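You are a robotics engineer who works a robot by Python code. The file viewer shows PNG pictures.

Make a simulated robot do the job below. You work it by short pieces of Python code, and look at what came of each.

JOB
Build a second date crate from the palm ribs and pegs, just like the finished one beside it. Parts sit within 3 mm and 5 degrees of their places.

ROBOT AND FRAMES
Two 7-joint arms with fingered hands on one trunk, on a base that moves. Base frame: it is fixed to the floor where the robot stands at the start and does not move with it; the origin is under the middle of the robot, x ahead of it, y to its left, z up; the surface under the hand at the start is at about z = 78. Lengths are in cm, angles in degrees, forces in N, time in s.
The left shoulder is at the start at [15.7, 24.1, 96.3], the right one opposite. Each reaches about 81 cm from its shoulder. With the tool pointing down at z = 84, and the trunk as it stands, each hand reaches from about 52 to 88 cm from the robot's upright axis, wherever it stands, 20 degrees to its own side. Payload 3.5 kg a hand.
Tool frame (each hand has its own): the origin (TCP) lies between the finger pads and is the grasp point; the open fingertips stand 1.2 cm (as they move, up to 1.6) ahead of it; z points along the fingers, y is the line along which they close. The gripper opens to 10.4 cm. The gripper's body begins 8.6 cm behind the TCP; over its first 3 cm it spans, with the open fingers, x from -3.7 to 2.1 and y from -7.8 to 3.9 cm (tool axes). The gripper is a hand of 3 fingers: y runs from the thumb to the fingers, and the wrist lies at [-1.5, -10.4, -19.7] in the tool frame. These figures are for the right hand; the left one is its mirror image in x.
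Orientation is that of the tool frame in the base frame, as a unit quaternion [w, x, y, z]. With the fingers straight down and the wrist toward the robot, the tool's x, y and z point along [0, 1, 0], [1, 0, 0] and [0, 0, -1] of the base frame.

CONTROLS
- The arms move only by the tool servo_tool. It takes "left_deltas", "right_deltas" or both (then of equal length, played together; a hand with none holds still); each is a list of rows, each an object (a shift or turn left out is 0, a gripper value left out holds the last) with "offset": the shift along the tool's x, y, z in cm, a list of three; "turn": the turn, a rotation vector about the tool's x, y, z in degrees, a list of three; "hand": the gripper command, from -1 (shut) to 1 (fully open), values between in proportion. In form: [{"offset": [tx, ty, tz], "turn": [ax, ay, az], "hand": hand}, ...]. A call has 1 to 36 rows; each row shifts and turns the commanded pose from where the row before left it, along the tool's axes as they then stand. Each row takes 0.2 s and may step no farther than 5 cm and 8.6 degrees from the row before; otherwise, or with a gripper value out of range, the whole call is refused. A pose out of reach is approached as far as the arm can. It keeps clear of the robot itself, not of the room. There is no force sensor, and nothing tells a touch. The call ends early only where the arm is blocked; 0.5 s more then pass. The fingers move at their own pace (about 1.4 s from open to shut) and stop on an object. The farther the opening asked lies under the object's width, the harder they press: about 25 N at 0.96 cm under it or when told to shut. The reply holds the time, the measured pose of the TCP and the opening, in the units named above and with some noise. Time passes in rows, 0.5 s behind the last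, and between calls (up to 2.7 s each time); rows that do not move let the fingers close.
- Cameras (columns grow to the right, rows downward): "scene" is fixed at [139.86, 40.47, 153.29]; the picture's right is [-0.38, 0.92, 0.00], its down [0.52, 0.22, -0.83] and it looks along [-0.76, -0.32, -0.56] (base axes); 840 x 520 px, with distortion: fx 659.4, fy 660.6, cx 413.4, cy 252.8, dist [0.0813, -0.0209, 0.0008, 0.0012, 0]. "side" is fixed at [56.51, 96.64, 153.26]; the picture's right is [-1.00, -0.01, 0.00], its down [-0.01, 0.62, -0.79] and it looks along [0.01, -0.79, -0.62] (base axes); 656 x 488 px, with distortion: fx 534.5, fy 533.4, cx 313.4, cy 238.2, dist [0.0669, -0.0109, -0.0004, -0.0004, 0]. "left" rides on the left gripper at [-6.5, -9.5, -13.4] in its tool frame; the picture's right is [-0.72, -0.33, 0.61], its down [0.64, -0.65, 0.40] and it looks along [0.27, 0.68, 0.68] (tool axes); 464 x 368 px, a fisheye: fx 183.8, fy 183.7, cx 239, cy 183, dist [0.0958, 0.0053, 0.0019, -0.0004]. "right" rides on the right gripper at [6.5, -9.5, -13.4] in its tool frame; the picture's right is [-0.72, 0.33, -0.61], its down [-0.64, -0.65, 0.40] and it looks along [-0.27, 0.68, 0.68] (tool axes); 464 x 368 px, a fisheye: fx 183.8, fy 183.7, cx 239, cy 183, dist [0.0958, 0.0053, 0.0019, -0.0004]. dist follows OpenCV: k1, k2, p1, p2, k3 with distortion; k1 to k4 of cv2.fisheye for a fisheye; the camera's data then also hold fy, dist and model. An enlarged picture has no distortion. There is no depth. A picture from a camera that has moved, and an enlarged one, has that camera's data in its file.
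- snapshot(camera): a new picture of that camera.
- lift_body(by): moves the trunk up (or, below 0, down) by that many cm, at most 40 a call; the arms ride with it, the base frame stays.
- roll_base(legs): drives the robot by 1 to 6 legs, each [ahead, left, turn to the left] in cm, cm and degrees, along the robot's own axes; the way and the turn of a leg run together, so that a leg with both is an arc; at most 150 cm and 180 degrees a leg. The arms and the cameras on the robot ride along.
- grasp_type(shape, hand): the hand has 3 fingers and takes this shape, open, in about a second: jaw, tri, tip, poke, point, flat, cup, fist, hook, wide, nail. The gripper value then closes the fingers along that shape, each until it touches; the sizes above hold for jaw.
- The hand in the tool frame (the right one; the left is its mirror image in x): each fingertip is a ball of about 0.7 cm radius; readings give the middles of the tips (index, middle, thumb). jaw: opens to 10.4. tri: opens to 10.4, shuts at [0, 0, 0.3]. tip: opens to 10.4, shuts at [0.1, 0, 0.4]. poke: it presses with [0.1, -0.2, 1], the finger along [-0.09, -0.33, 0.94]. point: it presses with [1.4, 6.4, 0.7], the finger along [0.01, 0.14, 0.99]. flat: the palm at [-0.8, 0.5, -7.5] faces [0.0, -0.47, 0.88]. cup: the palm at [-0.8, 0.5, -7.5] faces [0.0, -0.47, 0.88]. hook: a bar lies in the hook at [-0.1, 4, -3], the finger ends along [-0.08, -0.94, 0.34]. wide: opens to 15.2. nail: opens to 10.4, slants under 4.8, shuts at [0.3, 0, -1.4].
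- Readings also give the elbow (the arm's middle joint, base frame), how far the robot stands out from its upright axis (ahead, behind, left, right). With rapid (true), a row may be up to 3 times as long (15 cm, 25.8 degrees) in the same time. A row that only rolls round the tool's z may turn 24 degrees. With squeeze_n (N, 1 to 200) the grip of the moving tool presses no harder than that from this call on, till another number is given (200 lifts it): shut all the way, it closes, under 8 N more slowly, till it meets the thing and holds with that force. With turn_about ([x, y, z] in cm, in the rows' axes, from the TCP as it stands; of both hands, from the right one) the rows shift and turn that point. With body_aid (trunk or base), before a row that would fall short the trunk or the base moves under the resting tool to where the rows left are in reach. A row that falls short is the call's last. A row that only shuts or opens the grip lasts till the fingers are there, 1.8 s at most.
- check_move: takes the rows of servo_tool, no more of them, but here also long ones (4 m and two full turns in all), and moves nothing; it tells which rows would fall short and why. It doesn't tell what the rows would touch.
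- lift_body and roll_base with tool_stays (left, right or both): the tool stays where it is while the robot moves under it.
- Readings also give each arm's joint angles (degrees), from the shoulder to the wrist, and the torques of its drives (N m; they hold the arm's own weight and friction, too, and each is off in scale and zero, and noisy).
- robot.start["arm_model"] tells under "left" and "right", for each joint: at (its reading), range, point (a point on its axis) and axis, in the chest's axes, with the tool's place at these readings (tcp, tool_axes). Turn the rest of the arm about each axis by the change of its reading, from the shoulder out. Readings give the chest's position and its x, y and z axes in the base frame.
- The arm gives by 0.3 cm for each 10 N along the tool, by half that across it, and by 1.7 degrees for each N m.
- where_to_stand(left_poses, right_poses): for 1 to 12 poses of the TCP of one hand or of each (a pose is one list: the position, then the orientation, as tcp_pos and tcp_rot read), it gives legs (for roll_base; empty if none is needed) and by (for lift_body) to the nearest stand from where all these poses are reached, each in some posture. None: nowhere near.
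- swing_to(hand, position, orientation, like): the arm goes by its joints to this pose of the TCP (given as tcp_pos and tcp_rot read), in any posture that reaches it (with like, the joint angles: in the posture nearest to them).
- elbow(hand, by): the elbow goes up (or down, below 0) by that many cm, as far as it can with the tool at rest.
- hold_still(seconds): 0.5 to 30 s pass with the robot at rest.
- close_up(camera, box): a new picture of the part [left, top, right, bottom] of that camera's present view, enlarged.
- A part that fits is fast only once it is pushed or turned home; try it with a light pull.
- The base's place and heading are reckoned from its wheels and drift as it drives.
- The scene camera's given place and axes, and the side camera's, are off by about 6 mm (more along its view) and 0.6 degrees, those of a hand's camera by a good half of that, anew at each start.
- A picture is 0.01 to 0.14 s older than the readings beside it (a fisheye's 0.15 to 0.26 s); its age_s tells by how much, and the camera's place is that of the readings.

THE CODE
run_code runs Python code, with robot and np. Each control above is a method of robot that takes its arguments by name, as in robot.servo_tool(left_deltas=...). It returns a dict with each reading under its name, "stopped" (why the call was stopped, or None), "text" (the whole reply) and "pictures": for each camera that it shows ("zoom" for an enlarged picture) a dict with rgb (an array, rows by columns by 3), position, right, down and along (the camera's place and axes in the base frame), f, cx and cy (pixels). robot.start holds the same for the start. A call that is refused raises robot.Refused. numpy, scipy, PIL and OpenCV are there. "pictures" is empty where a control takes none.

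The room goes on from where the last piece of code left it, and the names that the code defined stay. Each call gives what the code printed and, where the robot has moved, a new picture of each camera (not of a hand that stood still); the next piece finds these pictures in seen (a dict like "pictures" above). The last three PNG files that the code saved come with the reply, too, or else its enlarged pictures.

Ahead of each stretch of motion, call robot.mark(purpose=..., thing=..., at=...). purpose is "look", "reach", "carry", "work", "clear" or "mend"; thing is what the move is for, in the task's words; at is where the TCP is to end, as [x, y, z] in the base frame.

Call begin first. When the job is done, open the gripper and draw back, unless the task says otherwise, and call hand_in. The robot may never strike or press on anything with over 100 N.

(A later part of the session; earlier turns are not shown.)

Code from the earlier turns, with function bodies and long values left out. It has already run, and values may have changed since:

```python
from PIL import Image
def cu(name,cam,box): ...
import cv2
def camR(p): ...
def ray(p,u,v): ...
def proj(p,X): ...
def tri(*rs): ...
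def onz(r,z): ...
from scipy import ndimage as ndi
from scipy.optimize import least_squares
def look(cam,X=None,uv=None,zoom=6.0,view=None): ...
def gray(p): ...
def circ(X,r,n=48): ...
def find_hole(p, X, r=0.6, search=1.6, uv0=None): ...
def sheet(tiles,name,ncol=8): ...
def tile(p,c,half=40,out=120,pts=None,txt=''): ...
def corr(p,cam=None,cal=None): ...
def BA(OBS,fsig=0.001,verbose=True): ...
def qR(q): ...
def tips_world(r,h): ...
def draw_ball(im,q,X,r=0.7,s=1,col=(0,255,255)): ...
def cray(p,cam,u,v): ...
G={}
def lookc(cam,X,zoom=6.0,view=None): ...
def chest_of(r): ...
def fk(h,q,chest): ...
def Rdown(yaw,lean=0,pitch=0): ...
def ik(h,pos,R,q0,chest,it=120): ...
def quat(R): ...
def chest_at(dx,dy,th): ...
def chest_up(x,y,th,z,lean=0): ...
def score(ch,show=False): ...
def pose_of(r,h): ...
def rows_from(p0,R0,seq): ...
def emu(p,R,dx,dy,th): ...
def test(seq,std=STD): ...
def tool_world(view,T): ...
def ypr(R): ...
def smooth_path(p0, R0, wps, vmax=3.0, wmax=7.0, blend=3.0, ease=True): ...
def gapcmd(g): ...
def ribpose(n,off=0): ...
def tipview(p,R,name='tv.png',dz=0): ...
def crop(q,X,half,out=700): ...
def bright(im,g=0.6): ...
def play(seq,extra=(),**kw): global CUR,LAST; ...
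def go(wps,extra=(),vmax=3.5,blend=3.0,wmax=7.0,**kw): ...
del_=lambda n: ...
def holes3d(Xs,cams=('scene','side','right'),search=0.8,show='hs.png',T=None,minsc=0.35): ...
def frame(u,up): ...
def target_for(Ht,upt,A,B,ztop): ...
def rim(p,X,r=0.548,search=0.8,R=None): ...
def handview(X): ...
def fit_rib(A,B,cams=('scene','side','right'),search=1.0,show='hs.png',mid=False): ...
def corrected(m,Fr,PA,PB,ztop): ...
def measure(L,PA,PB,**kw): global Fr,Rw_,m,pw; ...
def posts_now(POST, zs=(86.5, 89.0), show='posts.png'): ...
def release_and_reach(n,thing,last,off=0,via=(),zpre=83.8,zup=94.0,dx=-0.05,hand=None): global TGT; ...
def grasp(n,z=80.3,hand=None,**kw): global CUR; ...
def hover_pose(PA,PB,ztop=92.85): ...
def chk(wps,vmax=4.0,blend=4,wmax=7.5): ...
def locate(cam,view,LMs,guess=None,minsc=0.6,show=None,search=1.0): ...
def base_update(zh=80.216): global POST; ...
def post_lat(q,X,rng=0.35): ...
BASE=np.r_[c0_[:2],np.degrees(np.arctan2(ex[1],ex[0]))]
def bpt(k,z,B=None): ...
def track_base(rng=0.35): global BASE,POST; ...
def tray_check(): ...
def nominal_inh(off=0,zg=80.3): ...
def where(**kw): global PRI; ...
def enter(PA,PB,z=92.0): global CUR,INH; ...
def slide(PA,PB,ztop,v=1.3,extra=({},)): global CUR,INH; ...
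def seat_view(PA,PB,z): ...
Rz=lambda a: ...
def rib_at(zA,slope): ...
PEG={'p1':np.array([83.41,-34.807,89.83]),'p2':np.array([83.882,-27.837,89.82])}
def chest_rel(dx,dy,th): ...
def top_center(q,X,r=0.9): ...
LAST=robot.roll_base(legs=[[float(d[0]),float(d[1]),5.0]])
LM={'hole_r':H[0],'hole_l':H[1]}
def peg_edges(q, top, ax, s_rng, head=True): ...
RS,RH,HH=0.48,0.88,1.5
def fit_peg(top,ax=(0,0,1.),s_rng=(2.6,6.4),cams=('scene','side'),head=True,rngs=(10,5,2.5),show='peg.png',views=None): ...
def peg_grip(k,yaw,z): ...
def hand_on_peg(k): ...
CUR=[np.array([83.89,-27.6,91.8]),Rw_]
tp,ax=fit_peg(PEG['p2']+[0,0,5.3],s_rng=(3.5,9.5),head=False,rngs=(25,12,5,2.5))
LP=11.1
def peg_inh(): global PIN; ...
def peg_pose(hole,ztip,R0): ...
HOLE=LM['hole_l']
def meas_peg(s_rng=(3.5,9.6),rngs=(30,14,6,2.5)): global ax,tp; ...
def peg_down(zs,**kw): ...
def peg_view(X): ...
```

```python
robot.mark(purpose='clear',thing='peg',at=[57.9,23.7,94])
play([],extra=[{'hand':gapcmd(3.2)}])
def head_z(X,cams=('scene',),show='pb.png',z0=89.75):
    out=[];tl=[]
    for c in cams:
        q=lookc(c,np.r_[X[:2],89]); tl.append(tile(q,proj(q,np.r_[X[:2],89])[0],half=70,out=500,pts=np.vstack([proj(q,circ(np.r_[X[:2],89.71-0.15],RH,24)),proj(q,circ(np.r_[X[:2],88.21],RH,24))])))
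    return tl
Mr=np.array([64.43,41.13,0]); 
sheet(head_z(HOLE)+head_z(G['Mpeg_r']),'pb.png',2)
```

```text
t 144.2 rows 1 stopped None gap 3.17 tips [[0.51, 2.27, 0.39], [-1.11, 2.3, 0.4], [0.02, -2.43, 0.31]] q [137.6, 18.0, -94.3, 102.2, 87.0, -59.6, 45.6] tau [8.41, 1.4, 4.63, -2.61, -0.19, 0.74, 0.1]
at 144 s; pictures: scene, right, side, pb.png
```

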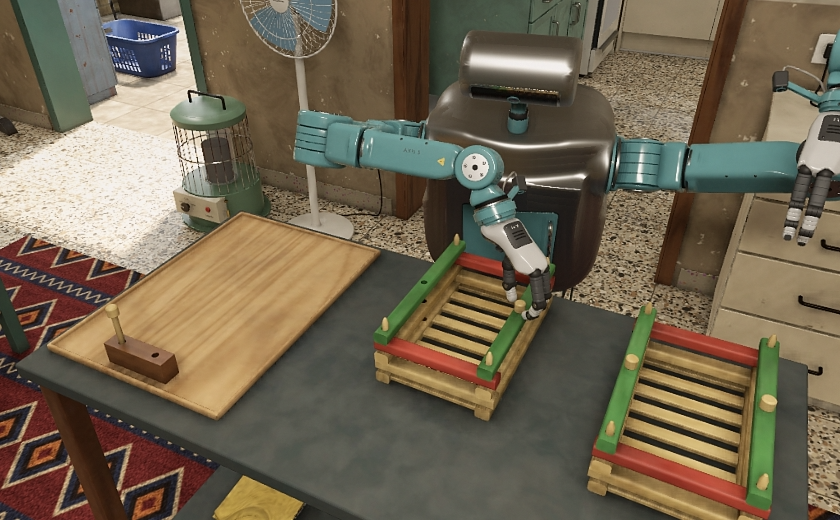

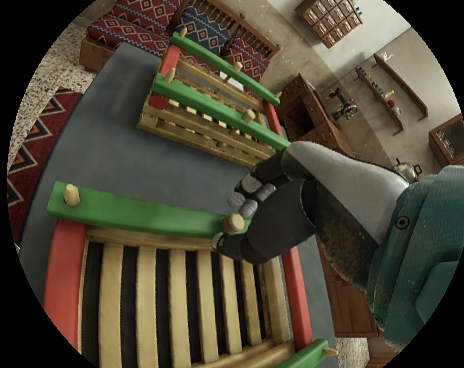

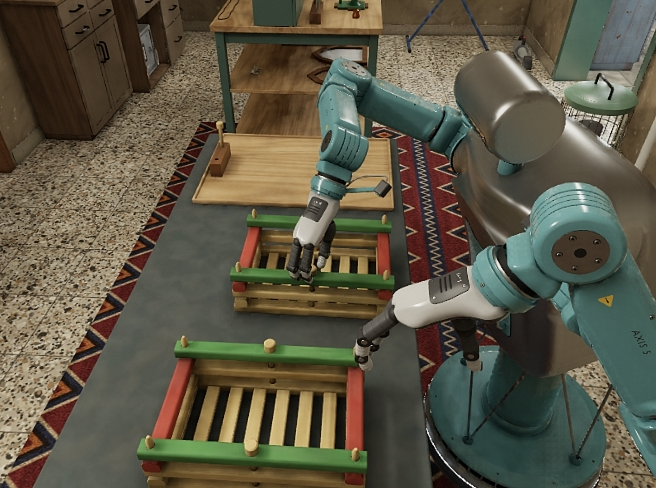

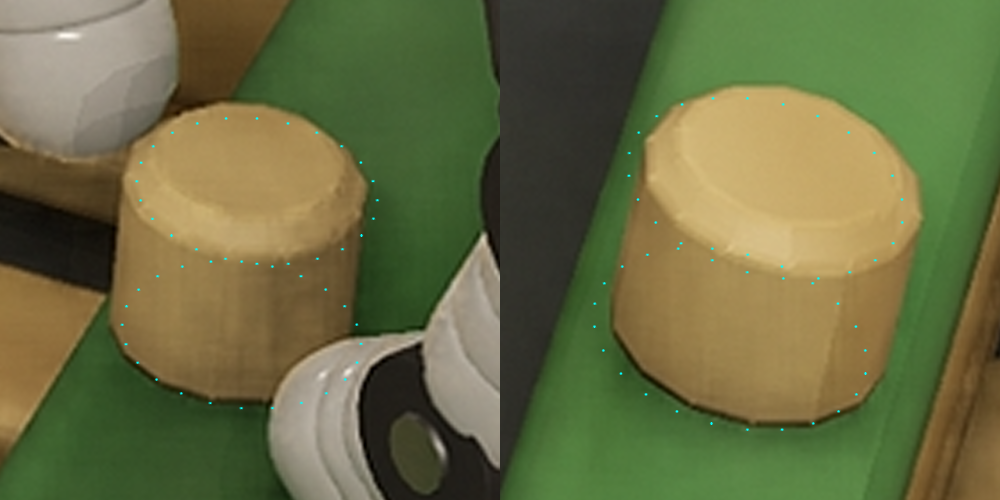

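```python
PEG['p1'],_=fit_peg(PEG['p1'],s_rng=(2.4,6.0),show=None)
def peg_grip(k,yaw,z): R=Rdown(yaw); return np.r_[(PEG[k]-R@[-0.22,0.0,0])[:2],z],R
p_,R_=peg_grip('p1',-18,92.0)
wps=[(np.r_[CUR[0][:2],94.5],CUR[1]),(np.array([68,-3,95.]),Rdown(20)),(np.r_[p_[:2]+[-2.5,2.5],94.3],R_),(p_,R_)]
if chk(wps+[peg_grip('p1',-18,89.5),peg_grip('p1',-18,94.9)],blend=0.5):
    robot.mark(purpose='reach',thing='second peg',at=[83.4,-34.8,89.55])
    go(wps,vmax=4,blend=2.5,extra=[{}])
```

```text
peg top [ 83.424 -34.839  89.911] tilt [-0.055 -0.025] inliers 131 of 140 [70, 70]
every row is in reach
t 148.6 rows 21 stopped None gap 3.19 tips [[0.51, 2.27, 0.39], [-1.11, 2.3, 0.4], [0.02, -2.43, 0.31]] q [135.5, 51.9, -100.5, 44.0, 82.0, -70.4, 19.3] tau [8.39, -5.47, 3.45, -0.17, -0.05, 0.99, 0.05]
at 149 s; pictures: scene, right, side, 1054_zoom.png, 1055_zoom.png
```

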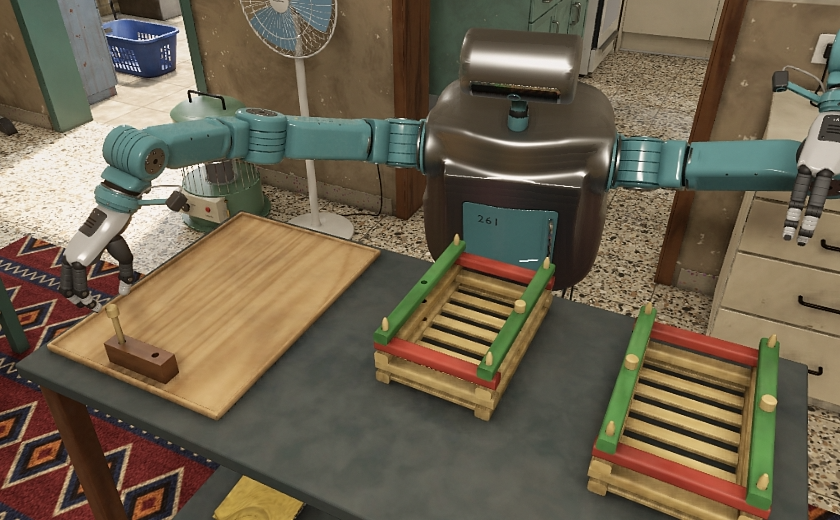

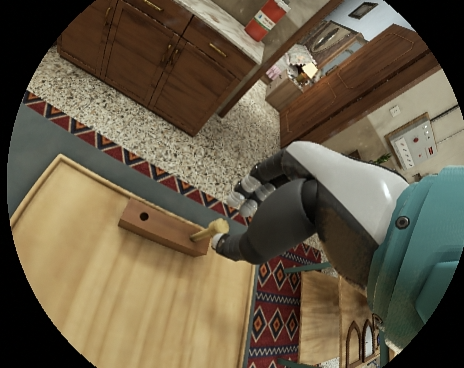

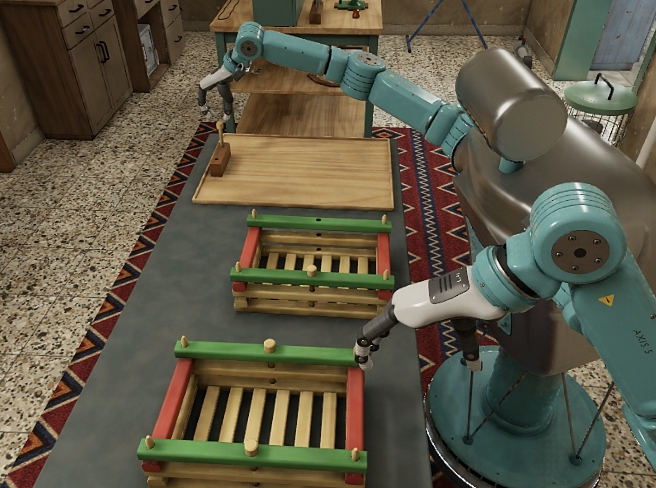

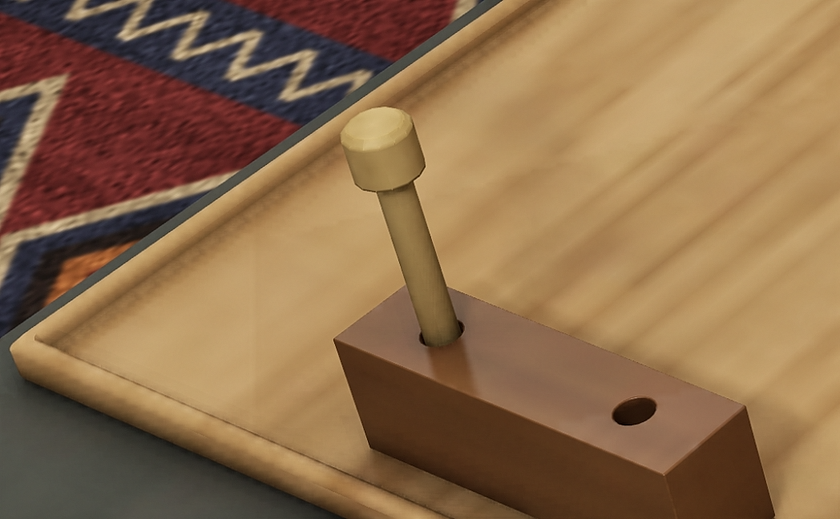

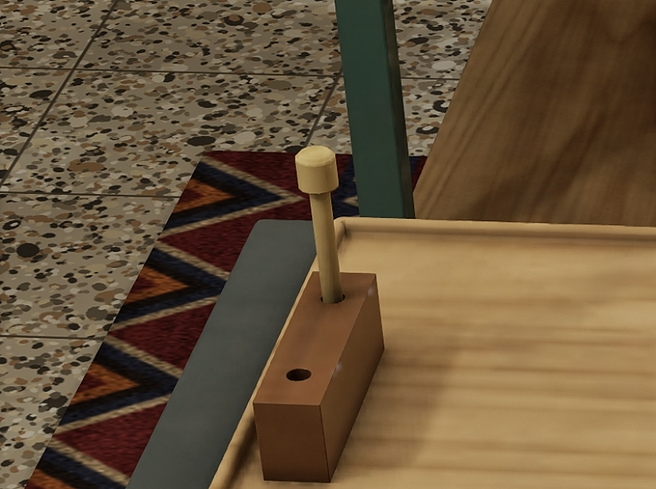

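```python
LM.pop('hole_l',None)
pw,Rw_=where(); hand_on_peg('p1')
tw=pw+np.array(LAST['right_fingertips'])@Rw_.T
fa=crop(lookc('scene',pw),pw,200); fb=crop(lookc('side',pw),pw,110)
ia,ib=bright(fa['rgb'],0.8),bright(fb['rgb'],0.8)
for t in tw: draw_ball(ia,fa,t); draw_ball(ib,fb,t)
Image.fromarray(np.hstack([ia,ib])).save('pa.png')
sheet(head_z(HOLE,('scene','side'))+head_z(G['Mpeg_r'],('scene','side')),'pc.png',4)
```

```text
right 0 holes; cam shift/rot [-0.08  -0.307  0.172 -0.03  -0.08   0.03 ] sd [0.12 0.12 0.1 ] rms px None
world [ 83.501 -34.654  91.909] [-17.787  -0.336   0.116] | cmd [ 83.492 -34.63   92.   ] [-18.   0.  -0.] | reading [ 83.64 -34.7   91.92] [-17.659  -0.413  -0.018]
at 149 s; pictures: pb.png, pa.png, pc.png
```

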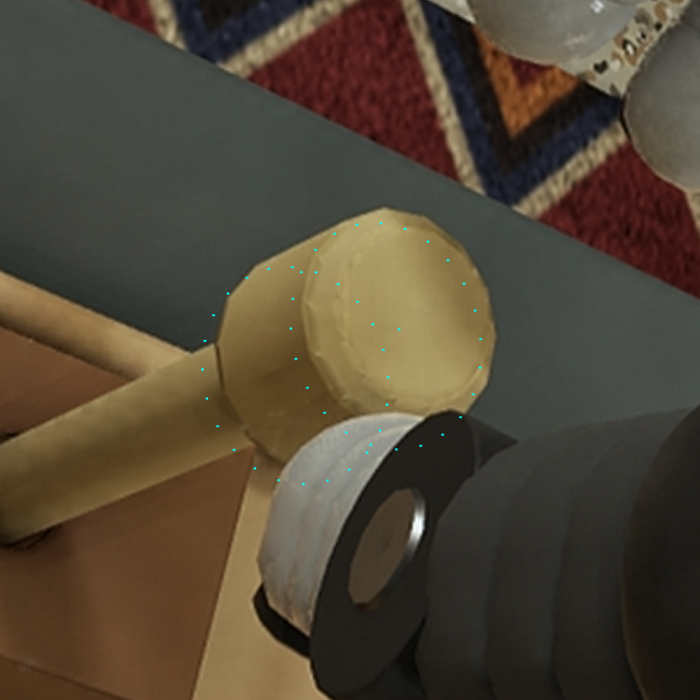

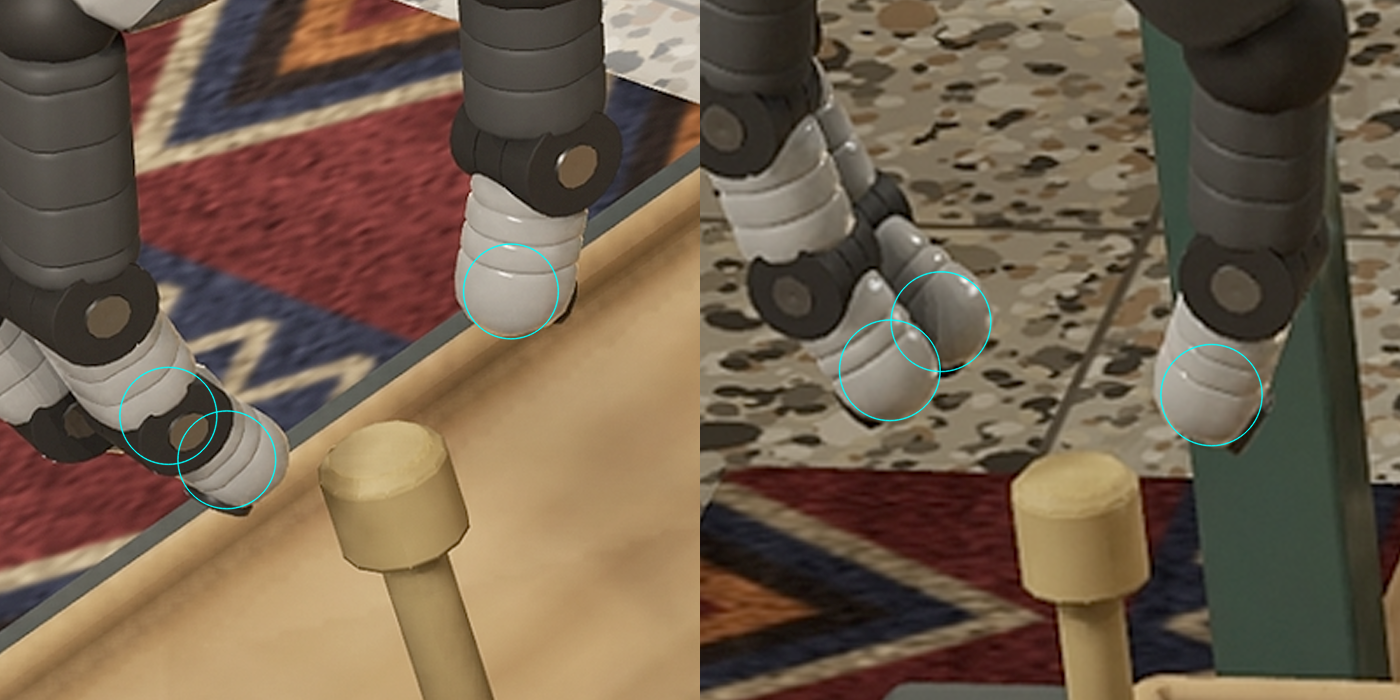

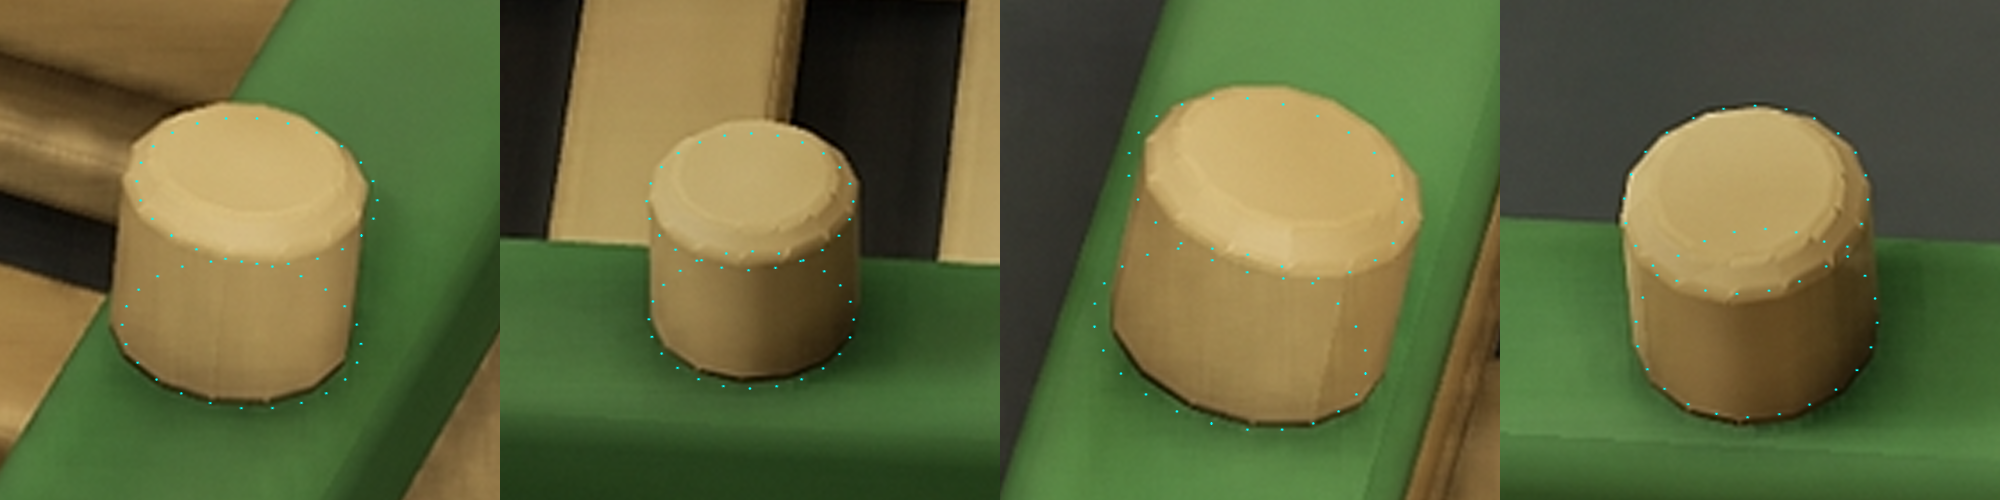

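```python
CUR=[pw+[0,0,-0.05],Rw_]
p_,R_=peg_grip('p1',-18,89.57)
play([(np.r_[p_[:2],z],R_) for z in(91.2,90.4,89.8,89.57)],extra=[{'hand':-1}])
if 0.6<LAST['right_finger_gap']<2.2:
    robot.mark(purpose='carry',thing='second peg',at=[56.9,6.7,89.4])
    PIN=(np.array([-0.3,0.0,-0.34]),np.array([0,0,-1.])); HOLE=LM['hole_r']
    pt,Rt=peg_pose(HOLE,89.4,Rdown(45)); print(pt,ypr(Rt))
    up=[(np.r_[p_[:2],z],R_) for z in(90.0,90.9,92.2,93.7,94.8)]
    wps=[(np.array([77,-28,99.5]),Rdown(-8)),(np.array([65,-9,102]),Rdown(22)),(pt+[0.7,-1.5,1.5],Rt),(pt,Rt)]
    seq=up+smooth_path(*up[-1],wps,vmax=3.6,blend=3.0,wmax=7)
    t=robot.check_move(right_deltas=rows_from(*CUR,seq+[(pt-[0,0,11],Rt)]))['text']; print(t[:300])
    if t.startswith('every'): play(seq,extra=[{}])
```

```text
t 151.4 rows 5 stopped None gap 0.87 tips [[0.61, 0.63, 0.38], [-1.24, 1.14, 0.33], [0.15, -1.24, 0.2]] q [134.8, 53.9, -104.2, 47.8, 83.6, -66.8, 22.5] tau [8.36, -4.29, 3.37, -0.2, 0.01, 0.85, 0.09]
[ 56.639   6.906 100.16 ] [45.  0.  0.]
every row is in reach
right fingertips at the last pose, as now bent (base frame): [[56.9, 7.9, 88.8], [58.6, 7.0, 88.8], [55.9, 6.2, 89.0]]
t 156.2 rows 23 stopped None gap 0.87 tips [[0.51, 0.48, 0.25], [-1.24, 1.04, 0.39], [0.0, -1.29, 0.27]] q [148.6, 43.8, -85.4, 111.8, 103.1, -76.7, 38.7] tau [6.3, -2.17, 3.83, -3.38, -0.21, 0.9, 0.1]
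at 156 s; pictures: scene, right, side
```

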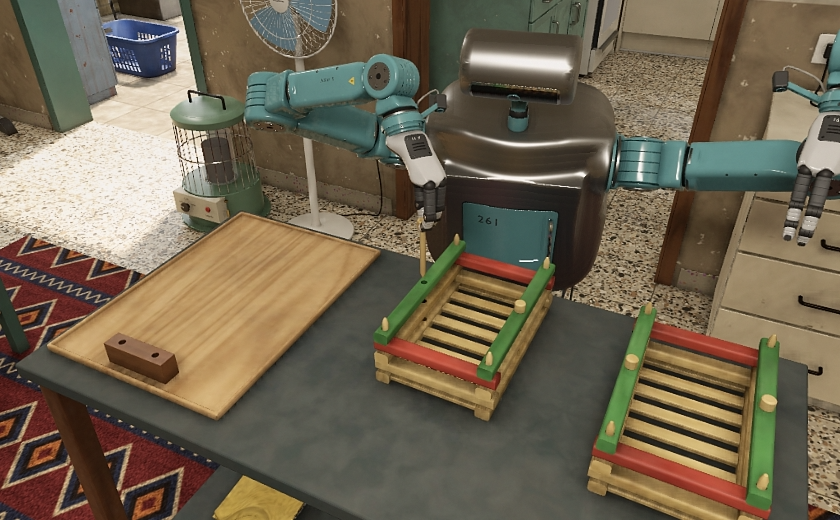

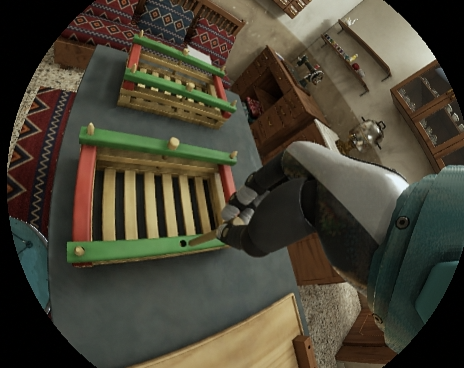

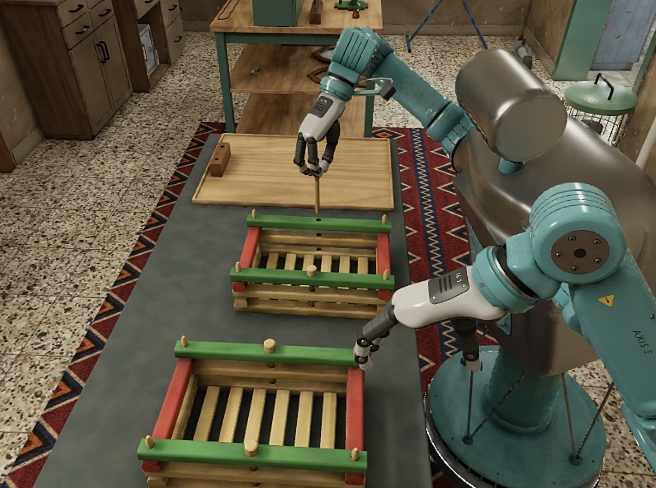

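```python
meas_peg(rngs=(40,18,6,2.5))
```

```text
peg top [ 57.226   6.539 100.507] tilt [ 0.542 -0.115] inliers 115 of 124 [62, 62]
tip [57.121  6.561 89.408] err [ 0.27  -0.133  1.201]
at 156 s; pictures: peg.png
```

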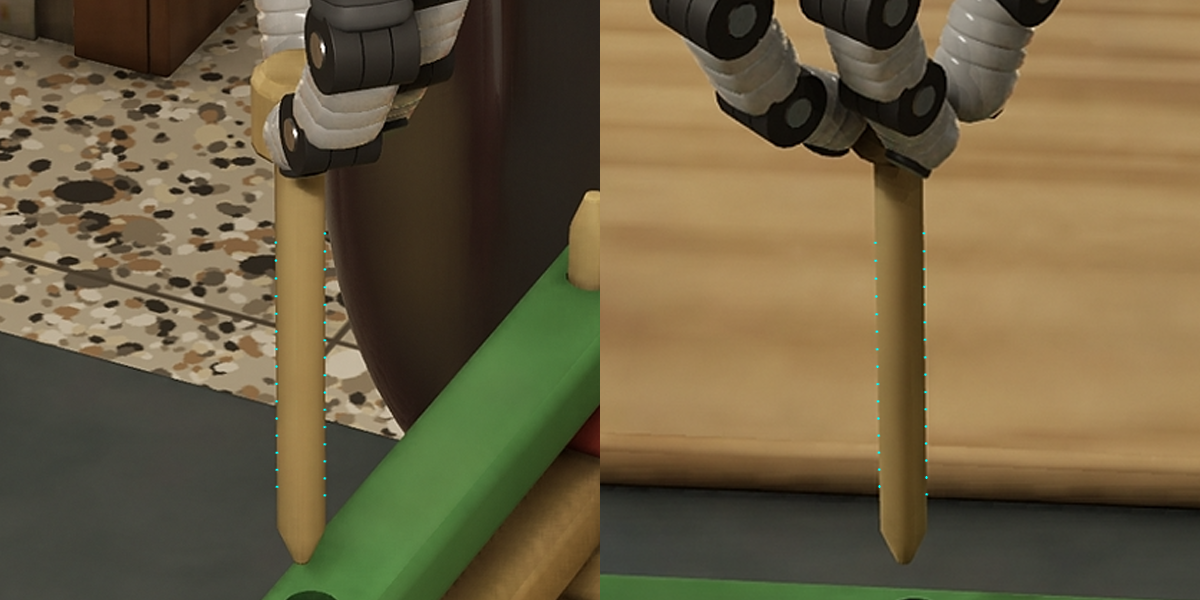

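```python
HOLE=np.array([56.89,6.685,88.207]); peg_inh()
peg_down([89.1,88.6,88.1,87.5,86.5,85.3,84.3,83.5,82.4,81.2,80.3,79.6,79.1,78.8])
```

```text
t 159.3 rows 15 stopped None gap 0.87 tips [[0.51, 0.48, 0.25], [-1.14, 1.18, 0.34], [0.0, -1.29, 0.27]] q [141.3, 48.1, -93.9, 126.4, 88.1, -66.3, 48.1] tau [6.29, -1.5, 3.97, -2.53, -0.27, 0.76, 0.13]
at 159 s; pictures: scene, right, side
```

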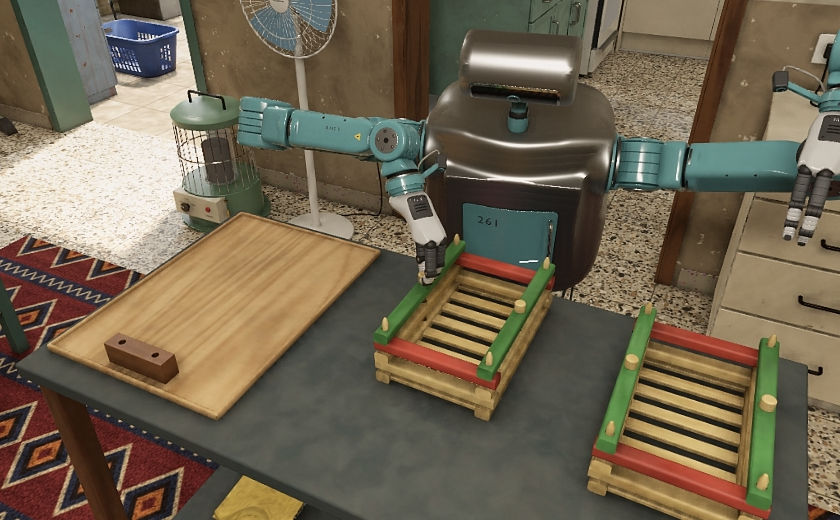

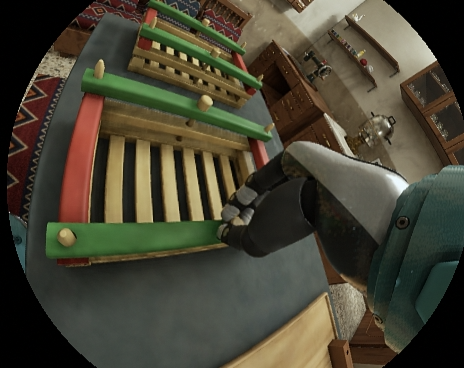

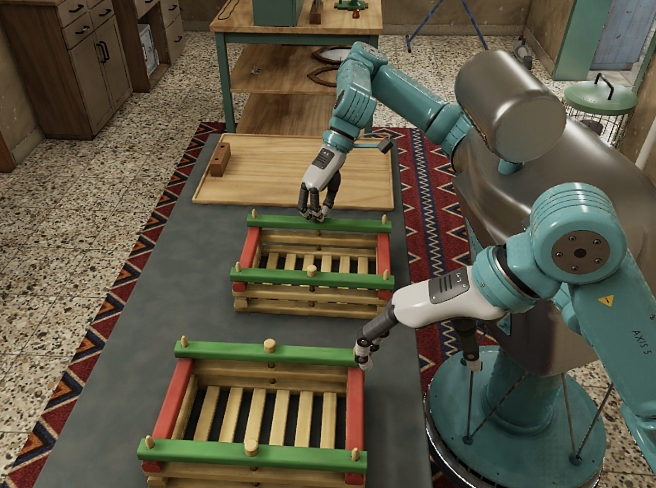

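```python
track_base(); peg_view(HOLE)
```

```text
base [57.481 15.156 -4.253] moved [-0.001 -0.     0.007] [('nr', 'scene', np.float64(4.9), np.float64(-0.01)), ('nr', 'side', np.float64(3.0), np.float64(0.0)), ('nl', 'scene', np.float64(6.1), np.float64(0.0)), ('nl', 'side', np.float64(4.6), np.float64(-0.0)), ('fr', 'scene', np.float64(6.7), np.float64(0.01)), ('fr', 'side', np.float64(3.5), np.float64(0.01)), ('fl', 'scene', np.float64(7.5), np.float64(-0.0)), ('fl', 'side', np.float64(4.8), np.float64(-0.01))]
at 159 s; pictures: pa.png
```

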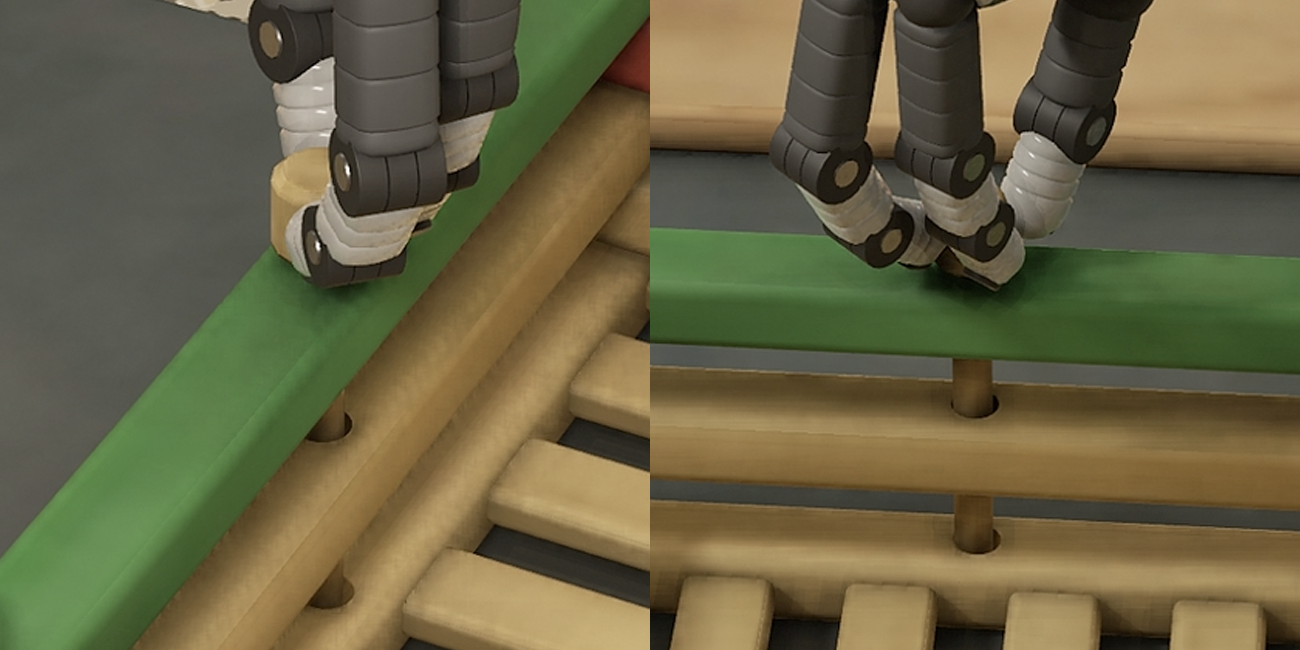

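```python
robot.mark(purpose='clear',thing='second peg',at=[56,-14,102])
play([],extra=[{'hand':gapcmd(3.4)}])
sheet(head_z(HOLE,('scene','side')),'pb.png',2)
```

```text
t 160.8 rows 1 stopped None gap 3.41 tips [[0.57, 2.37, 0.37], [-1.11, 2.4, 0.4], [-0.07, -2.49, 0.34]] q [141.3, 48.1, -93.9, 126.4, 88.2, -66.3, 48.1] tau [6.55, -2.27, 4.21, -2.91, -0.22, 0.71, 0.1]
at 161 s; pictures: scene, right, side, pb.png
```

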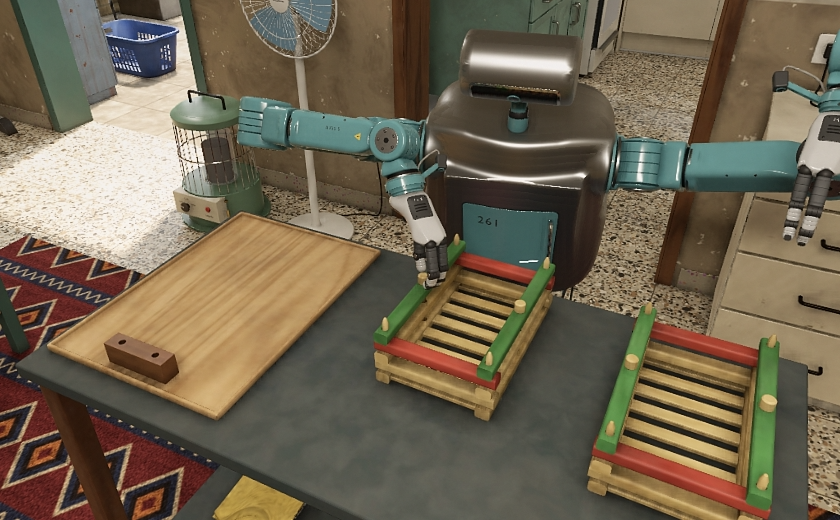

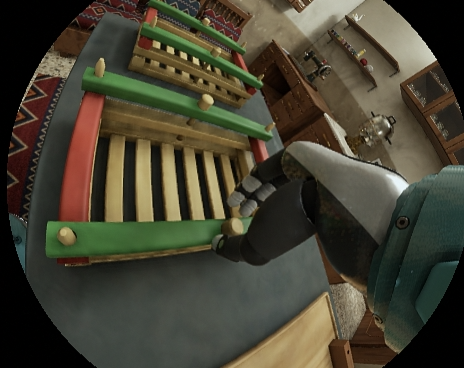

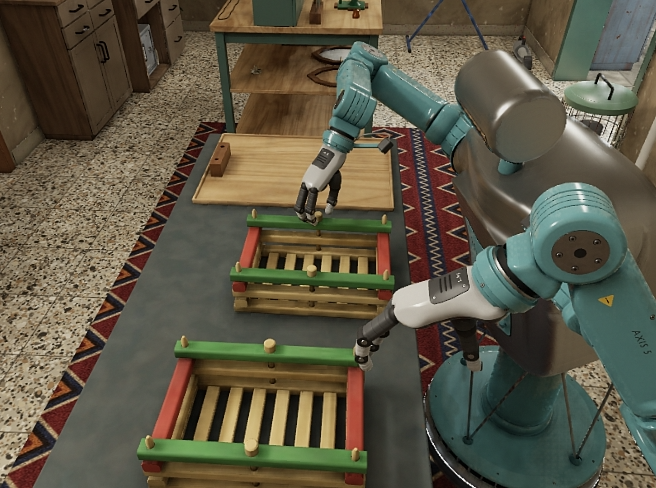

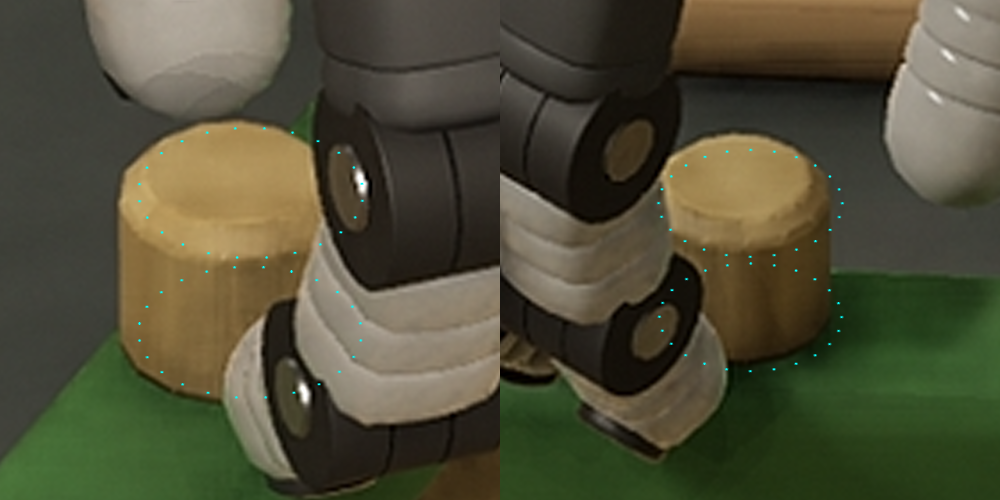

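```python
wps=[(np.r_[CUR[0][:2],96],CUR[1],None),(np.array([58,-16,103.]),Rdown(15),1.0)]
if chk(wps): go(wps,vmax=4,blend=3,extra=[{},{}])
```

```text
every row is in reach
t 163.2 rows 12 stopped None gap 9.8 tips [[0.6, 5.68, 0.29], [-1.1, 5.93, 0.45], [-0.02, -5.84, 0.26]] q [152.7, 71.9, -78.8, 112.0, 98.4, -100.2, 37.5] tau [4.48, -7.15, 3.31, -2.14, -0.26, 0.71, 0.12]
at 163 s; pictures: scene, right, side
```

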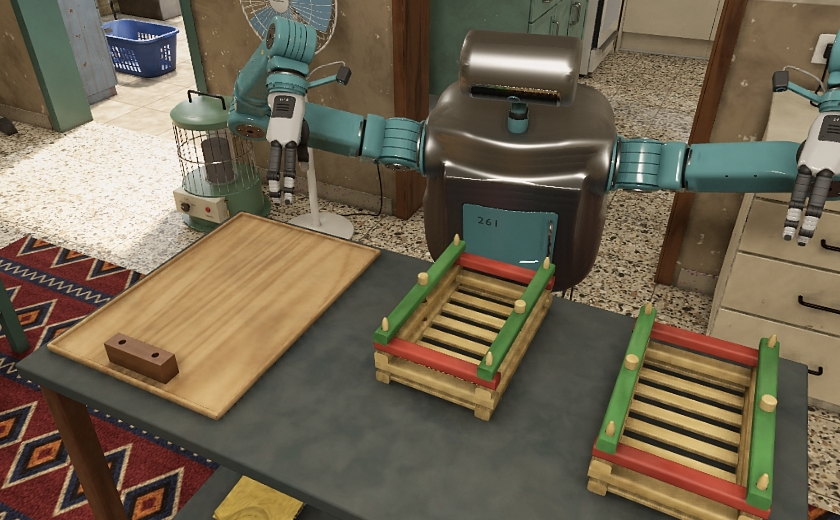

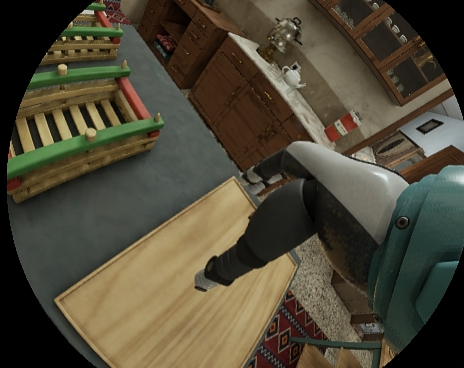

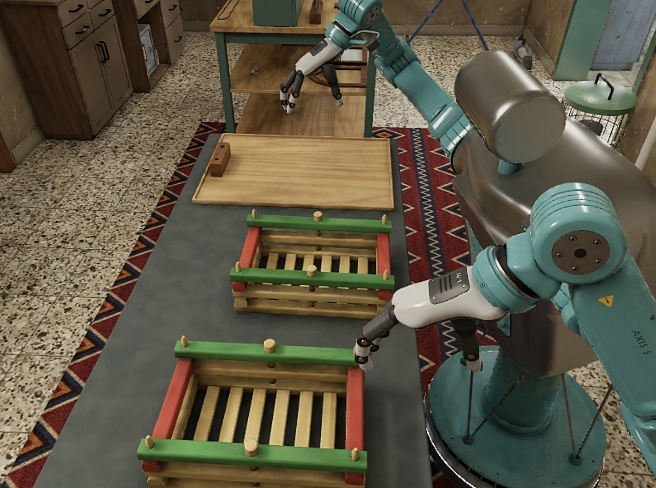

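```python
track_base(); print('base moved from the start',BASE-[57.705,15.116,-3.684])
BM=np.r_[np.mean([G['Mtip_'+k][:2] for k in('nr','nl','fr','fl')],0),np.degrees(np.arctan2(*(G['Mtip_fr']+G['Mtip_fl']-G['Mtip_nr']-G['Mtip_nl'])[[1,0]]))]
def lp(x,y,z,B): a=np.radians(B[2]); return np.array([B[0]+x*np.cos(a)-y*np.sin(a),B[1]+x*np.sin(a)+y*np.cos(a),z])
def overlay(cam,B,zoom):
    q=lookc(cam,lp(0,0,84,B),zoom=zoom); im=cv2.resize(q['rgb'],None,fx=1.6,fy=1.6,interpolation=cv2.INTER_CUBIC)
    for z,lng in((82.21,0),(84.21,1),(86.21,0),(88.21,1)):
        for sy in(-1,1):
            if cam=='scene' and lng: pts=[lp(14.97,sy*8.485+d,zz,B) for d in(-0.7,0.7) for zz in(z,z-2)]
            elif cam=='side' and not lng: pts=[lp(sy*13.472+d,9.985,zz,B) for d in(-0.7,0.7) for zz in(z,z-2)]
            else: continue
            for u in proj(q,pts): cv2.circle(im,(int(u[0]*1.6*16),int(u[1]*1.6*16)),32,(0,255,255),-1,cv2.LINE_AA,4)
    return im
Image.fromarray(overlay('scene',BASE,2.7)).save('pa.png'); Image.fromarray(overlay('side',BASE,3.4)).save('pb.png')
def head_fit(X):
    top=np.r_[X[:2],89.72]; Q=[lookc(c,top) for c in('scene','side')]; ax=np.array([0,0,1.])
    for rg in(8,4,2):
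        ob=[]
        for q in Q:
            im=ndi.gaussian_filter(q['rgb'].astype(float),(.8,.8,0)); E,N,K=peg_edges(q,top,ax,(0,0)); uv=proj(q,E)
            tg=np.where((K==2)[:,None],np.cross(ax,N),ax); t2=proj(q,E+0.01*tg)-uv; nn=np.c_[t2[:,1],-t2[:,0]]; nn/=np.linalg.norm(nn,axis=1)[:,None]
            ts=np.arange(-rg,rg+.01,.1); Pp=uv[:,None]+nn[:,None]*ts[None,:,None]
            v=np.stack([ndi.map_coordinates(im[...,c],[Pp[...,1],Pp[...,0]],order=1) for c in range(3)],-1)
            k=np.linalg.norm(ndi.gaussian_filter1d(v,5,axis=1,order=1),axis=-1).argmax(1); ob.append((q,Pp[np.arange(len(E)),k],nn))
        top=least_squares(lambda t:np.concatenate([((proj(q,peg_edges(q,t,ax,(0,0))[0])-p)*n).sum(1) for q,p,n in ob]),top,loss='cauchy').x
    return top
for n,X in(('new right',bpt('hole_r',0)),('new left',bpt('hole_l',0)),('model right',lp(0,-8.485,0,BM)),('model left',lp(0,8.485,0,BM))):
    t=head_fit(X); print(n,'peg top z %.2f'%t[2],'xy off',(t-X)[:2])
```

```text
base [57.482 15.155 -4.262] moved [ 0.001 -0.001 -0.01 ] [('nr', 'scene', np.float64(5.1), np.float64(-0.01)), ('nr', 'side', np.float64(3.6), np.float64(0.0)), ('nl', 'scene', np.float64(6.2), np.float64(-0.0)), ('nl', 'side', np.float64(4.7), np.float64(-0.0)), ('fr', 'scene', np.float64(6.7), np.float64(0.01)), ('fr', 'side', np.float64(3.5), np.float64(0.0)), ('fl', 'scene', np.float64(7.5), np.float64(-0.0)), ('fl', 'side', np.float64(4.7), np.float64(-0.01))]
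base moved from the start [-0.223  0.039 -0.578]
new right peg top z 89.76 xy off [ 0.149 -0.12 ]
new left peg top z 89.75 xy off [-0.052 -0.118]
model right peg top z 89.83 xy off [-0.001  0.052]
model left peg top z 89.84 xy off [0.024 0.036]
at 163 s; pictures: pa.png, pb.png
```

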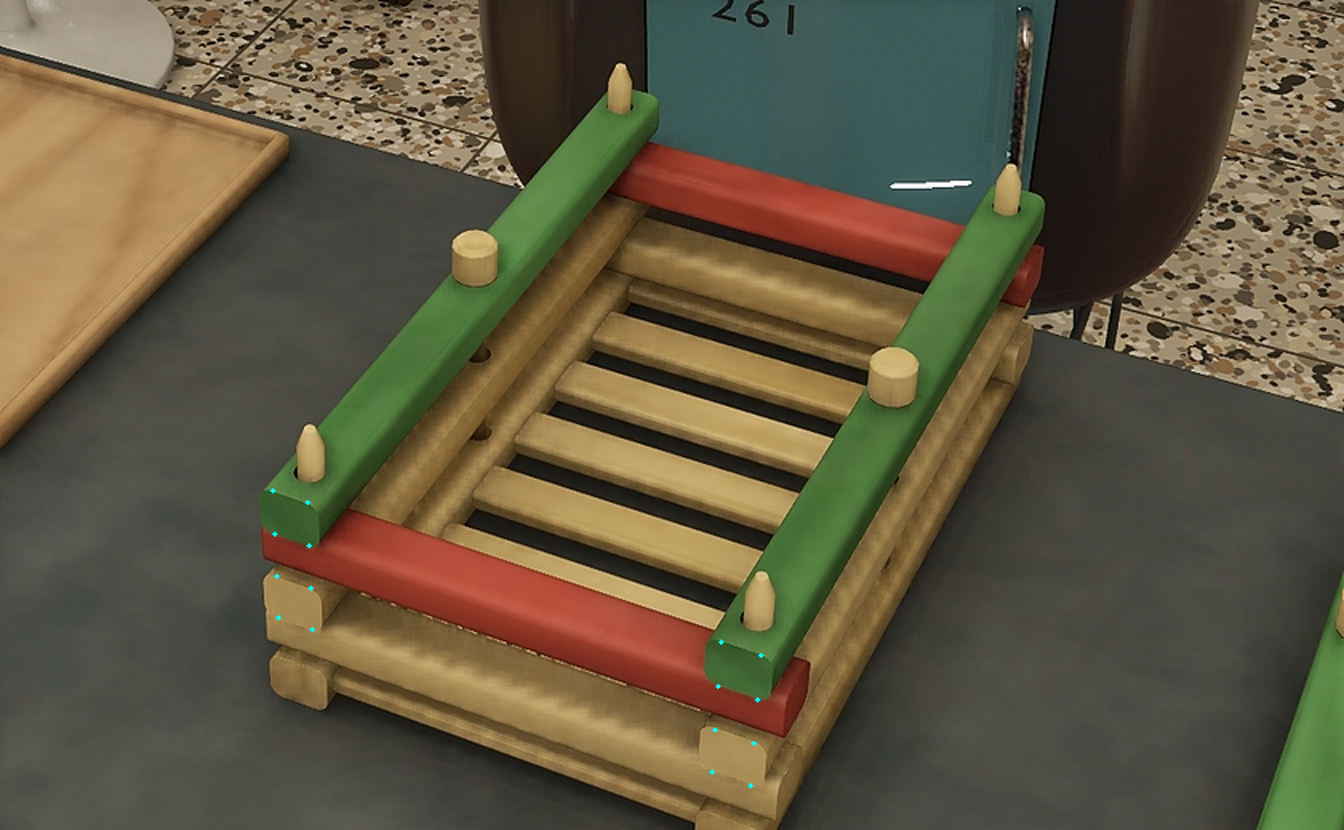

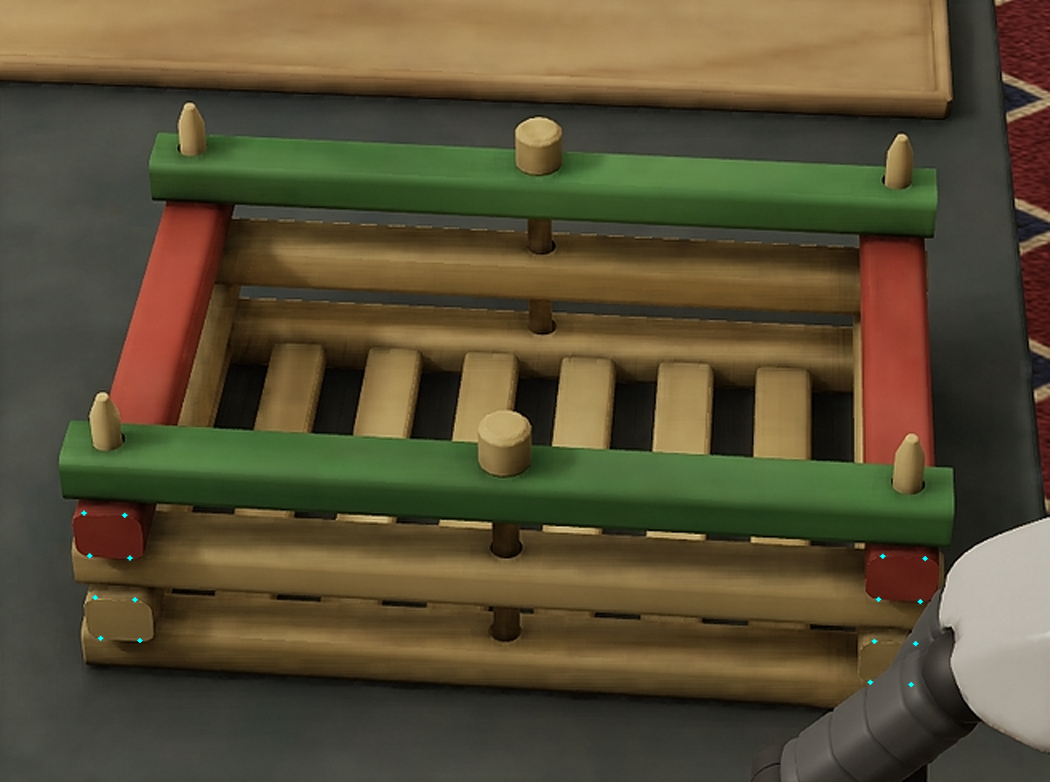

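Request:
hand_in()

```text
Handed in.
```

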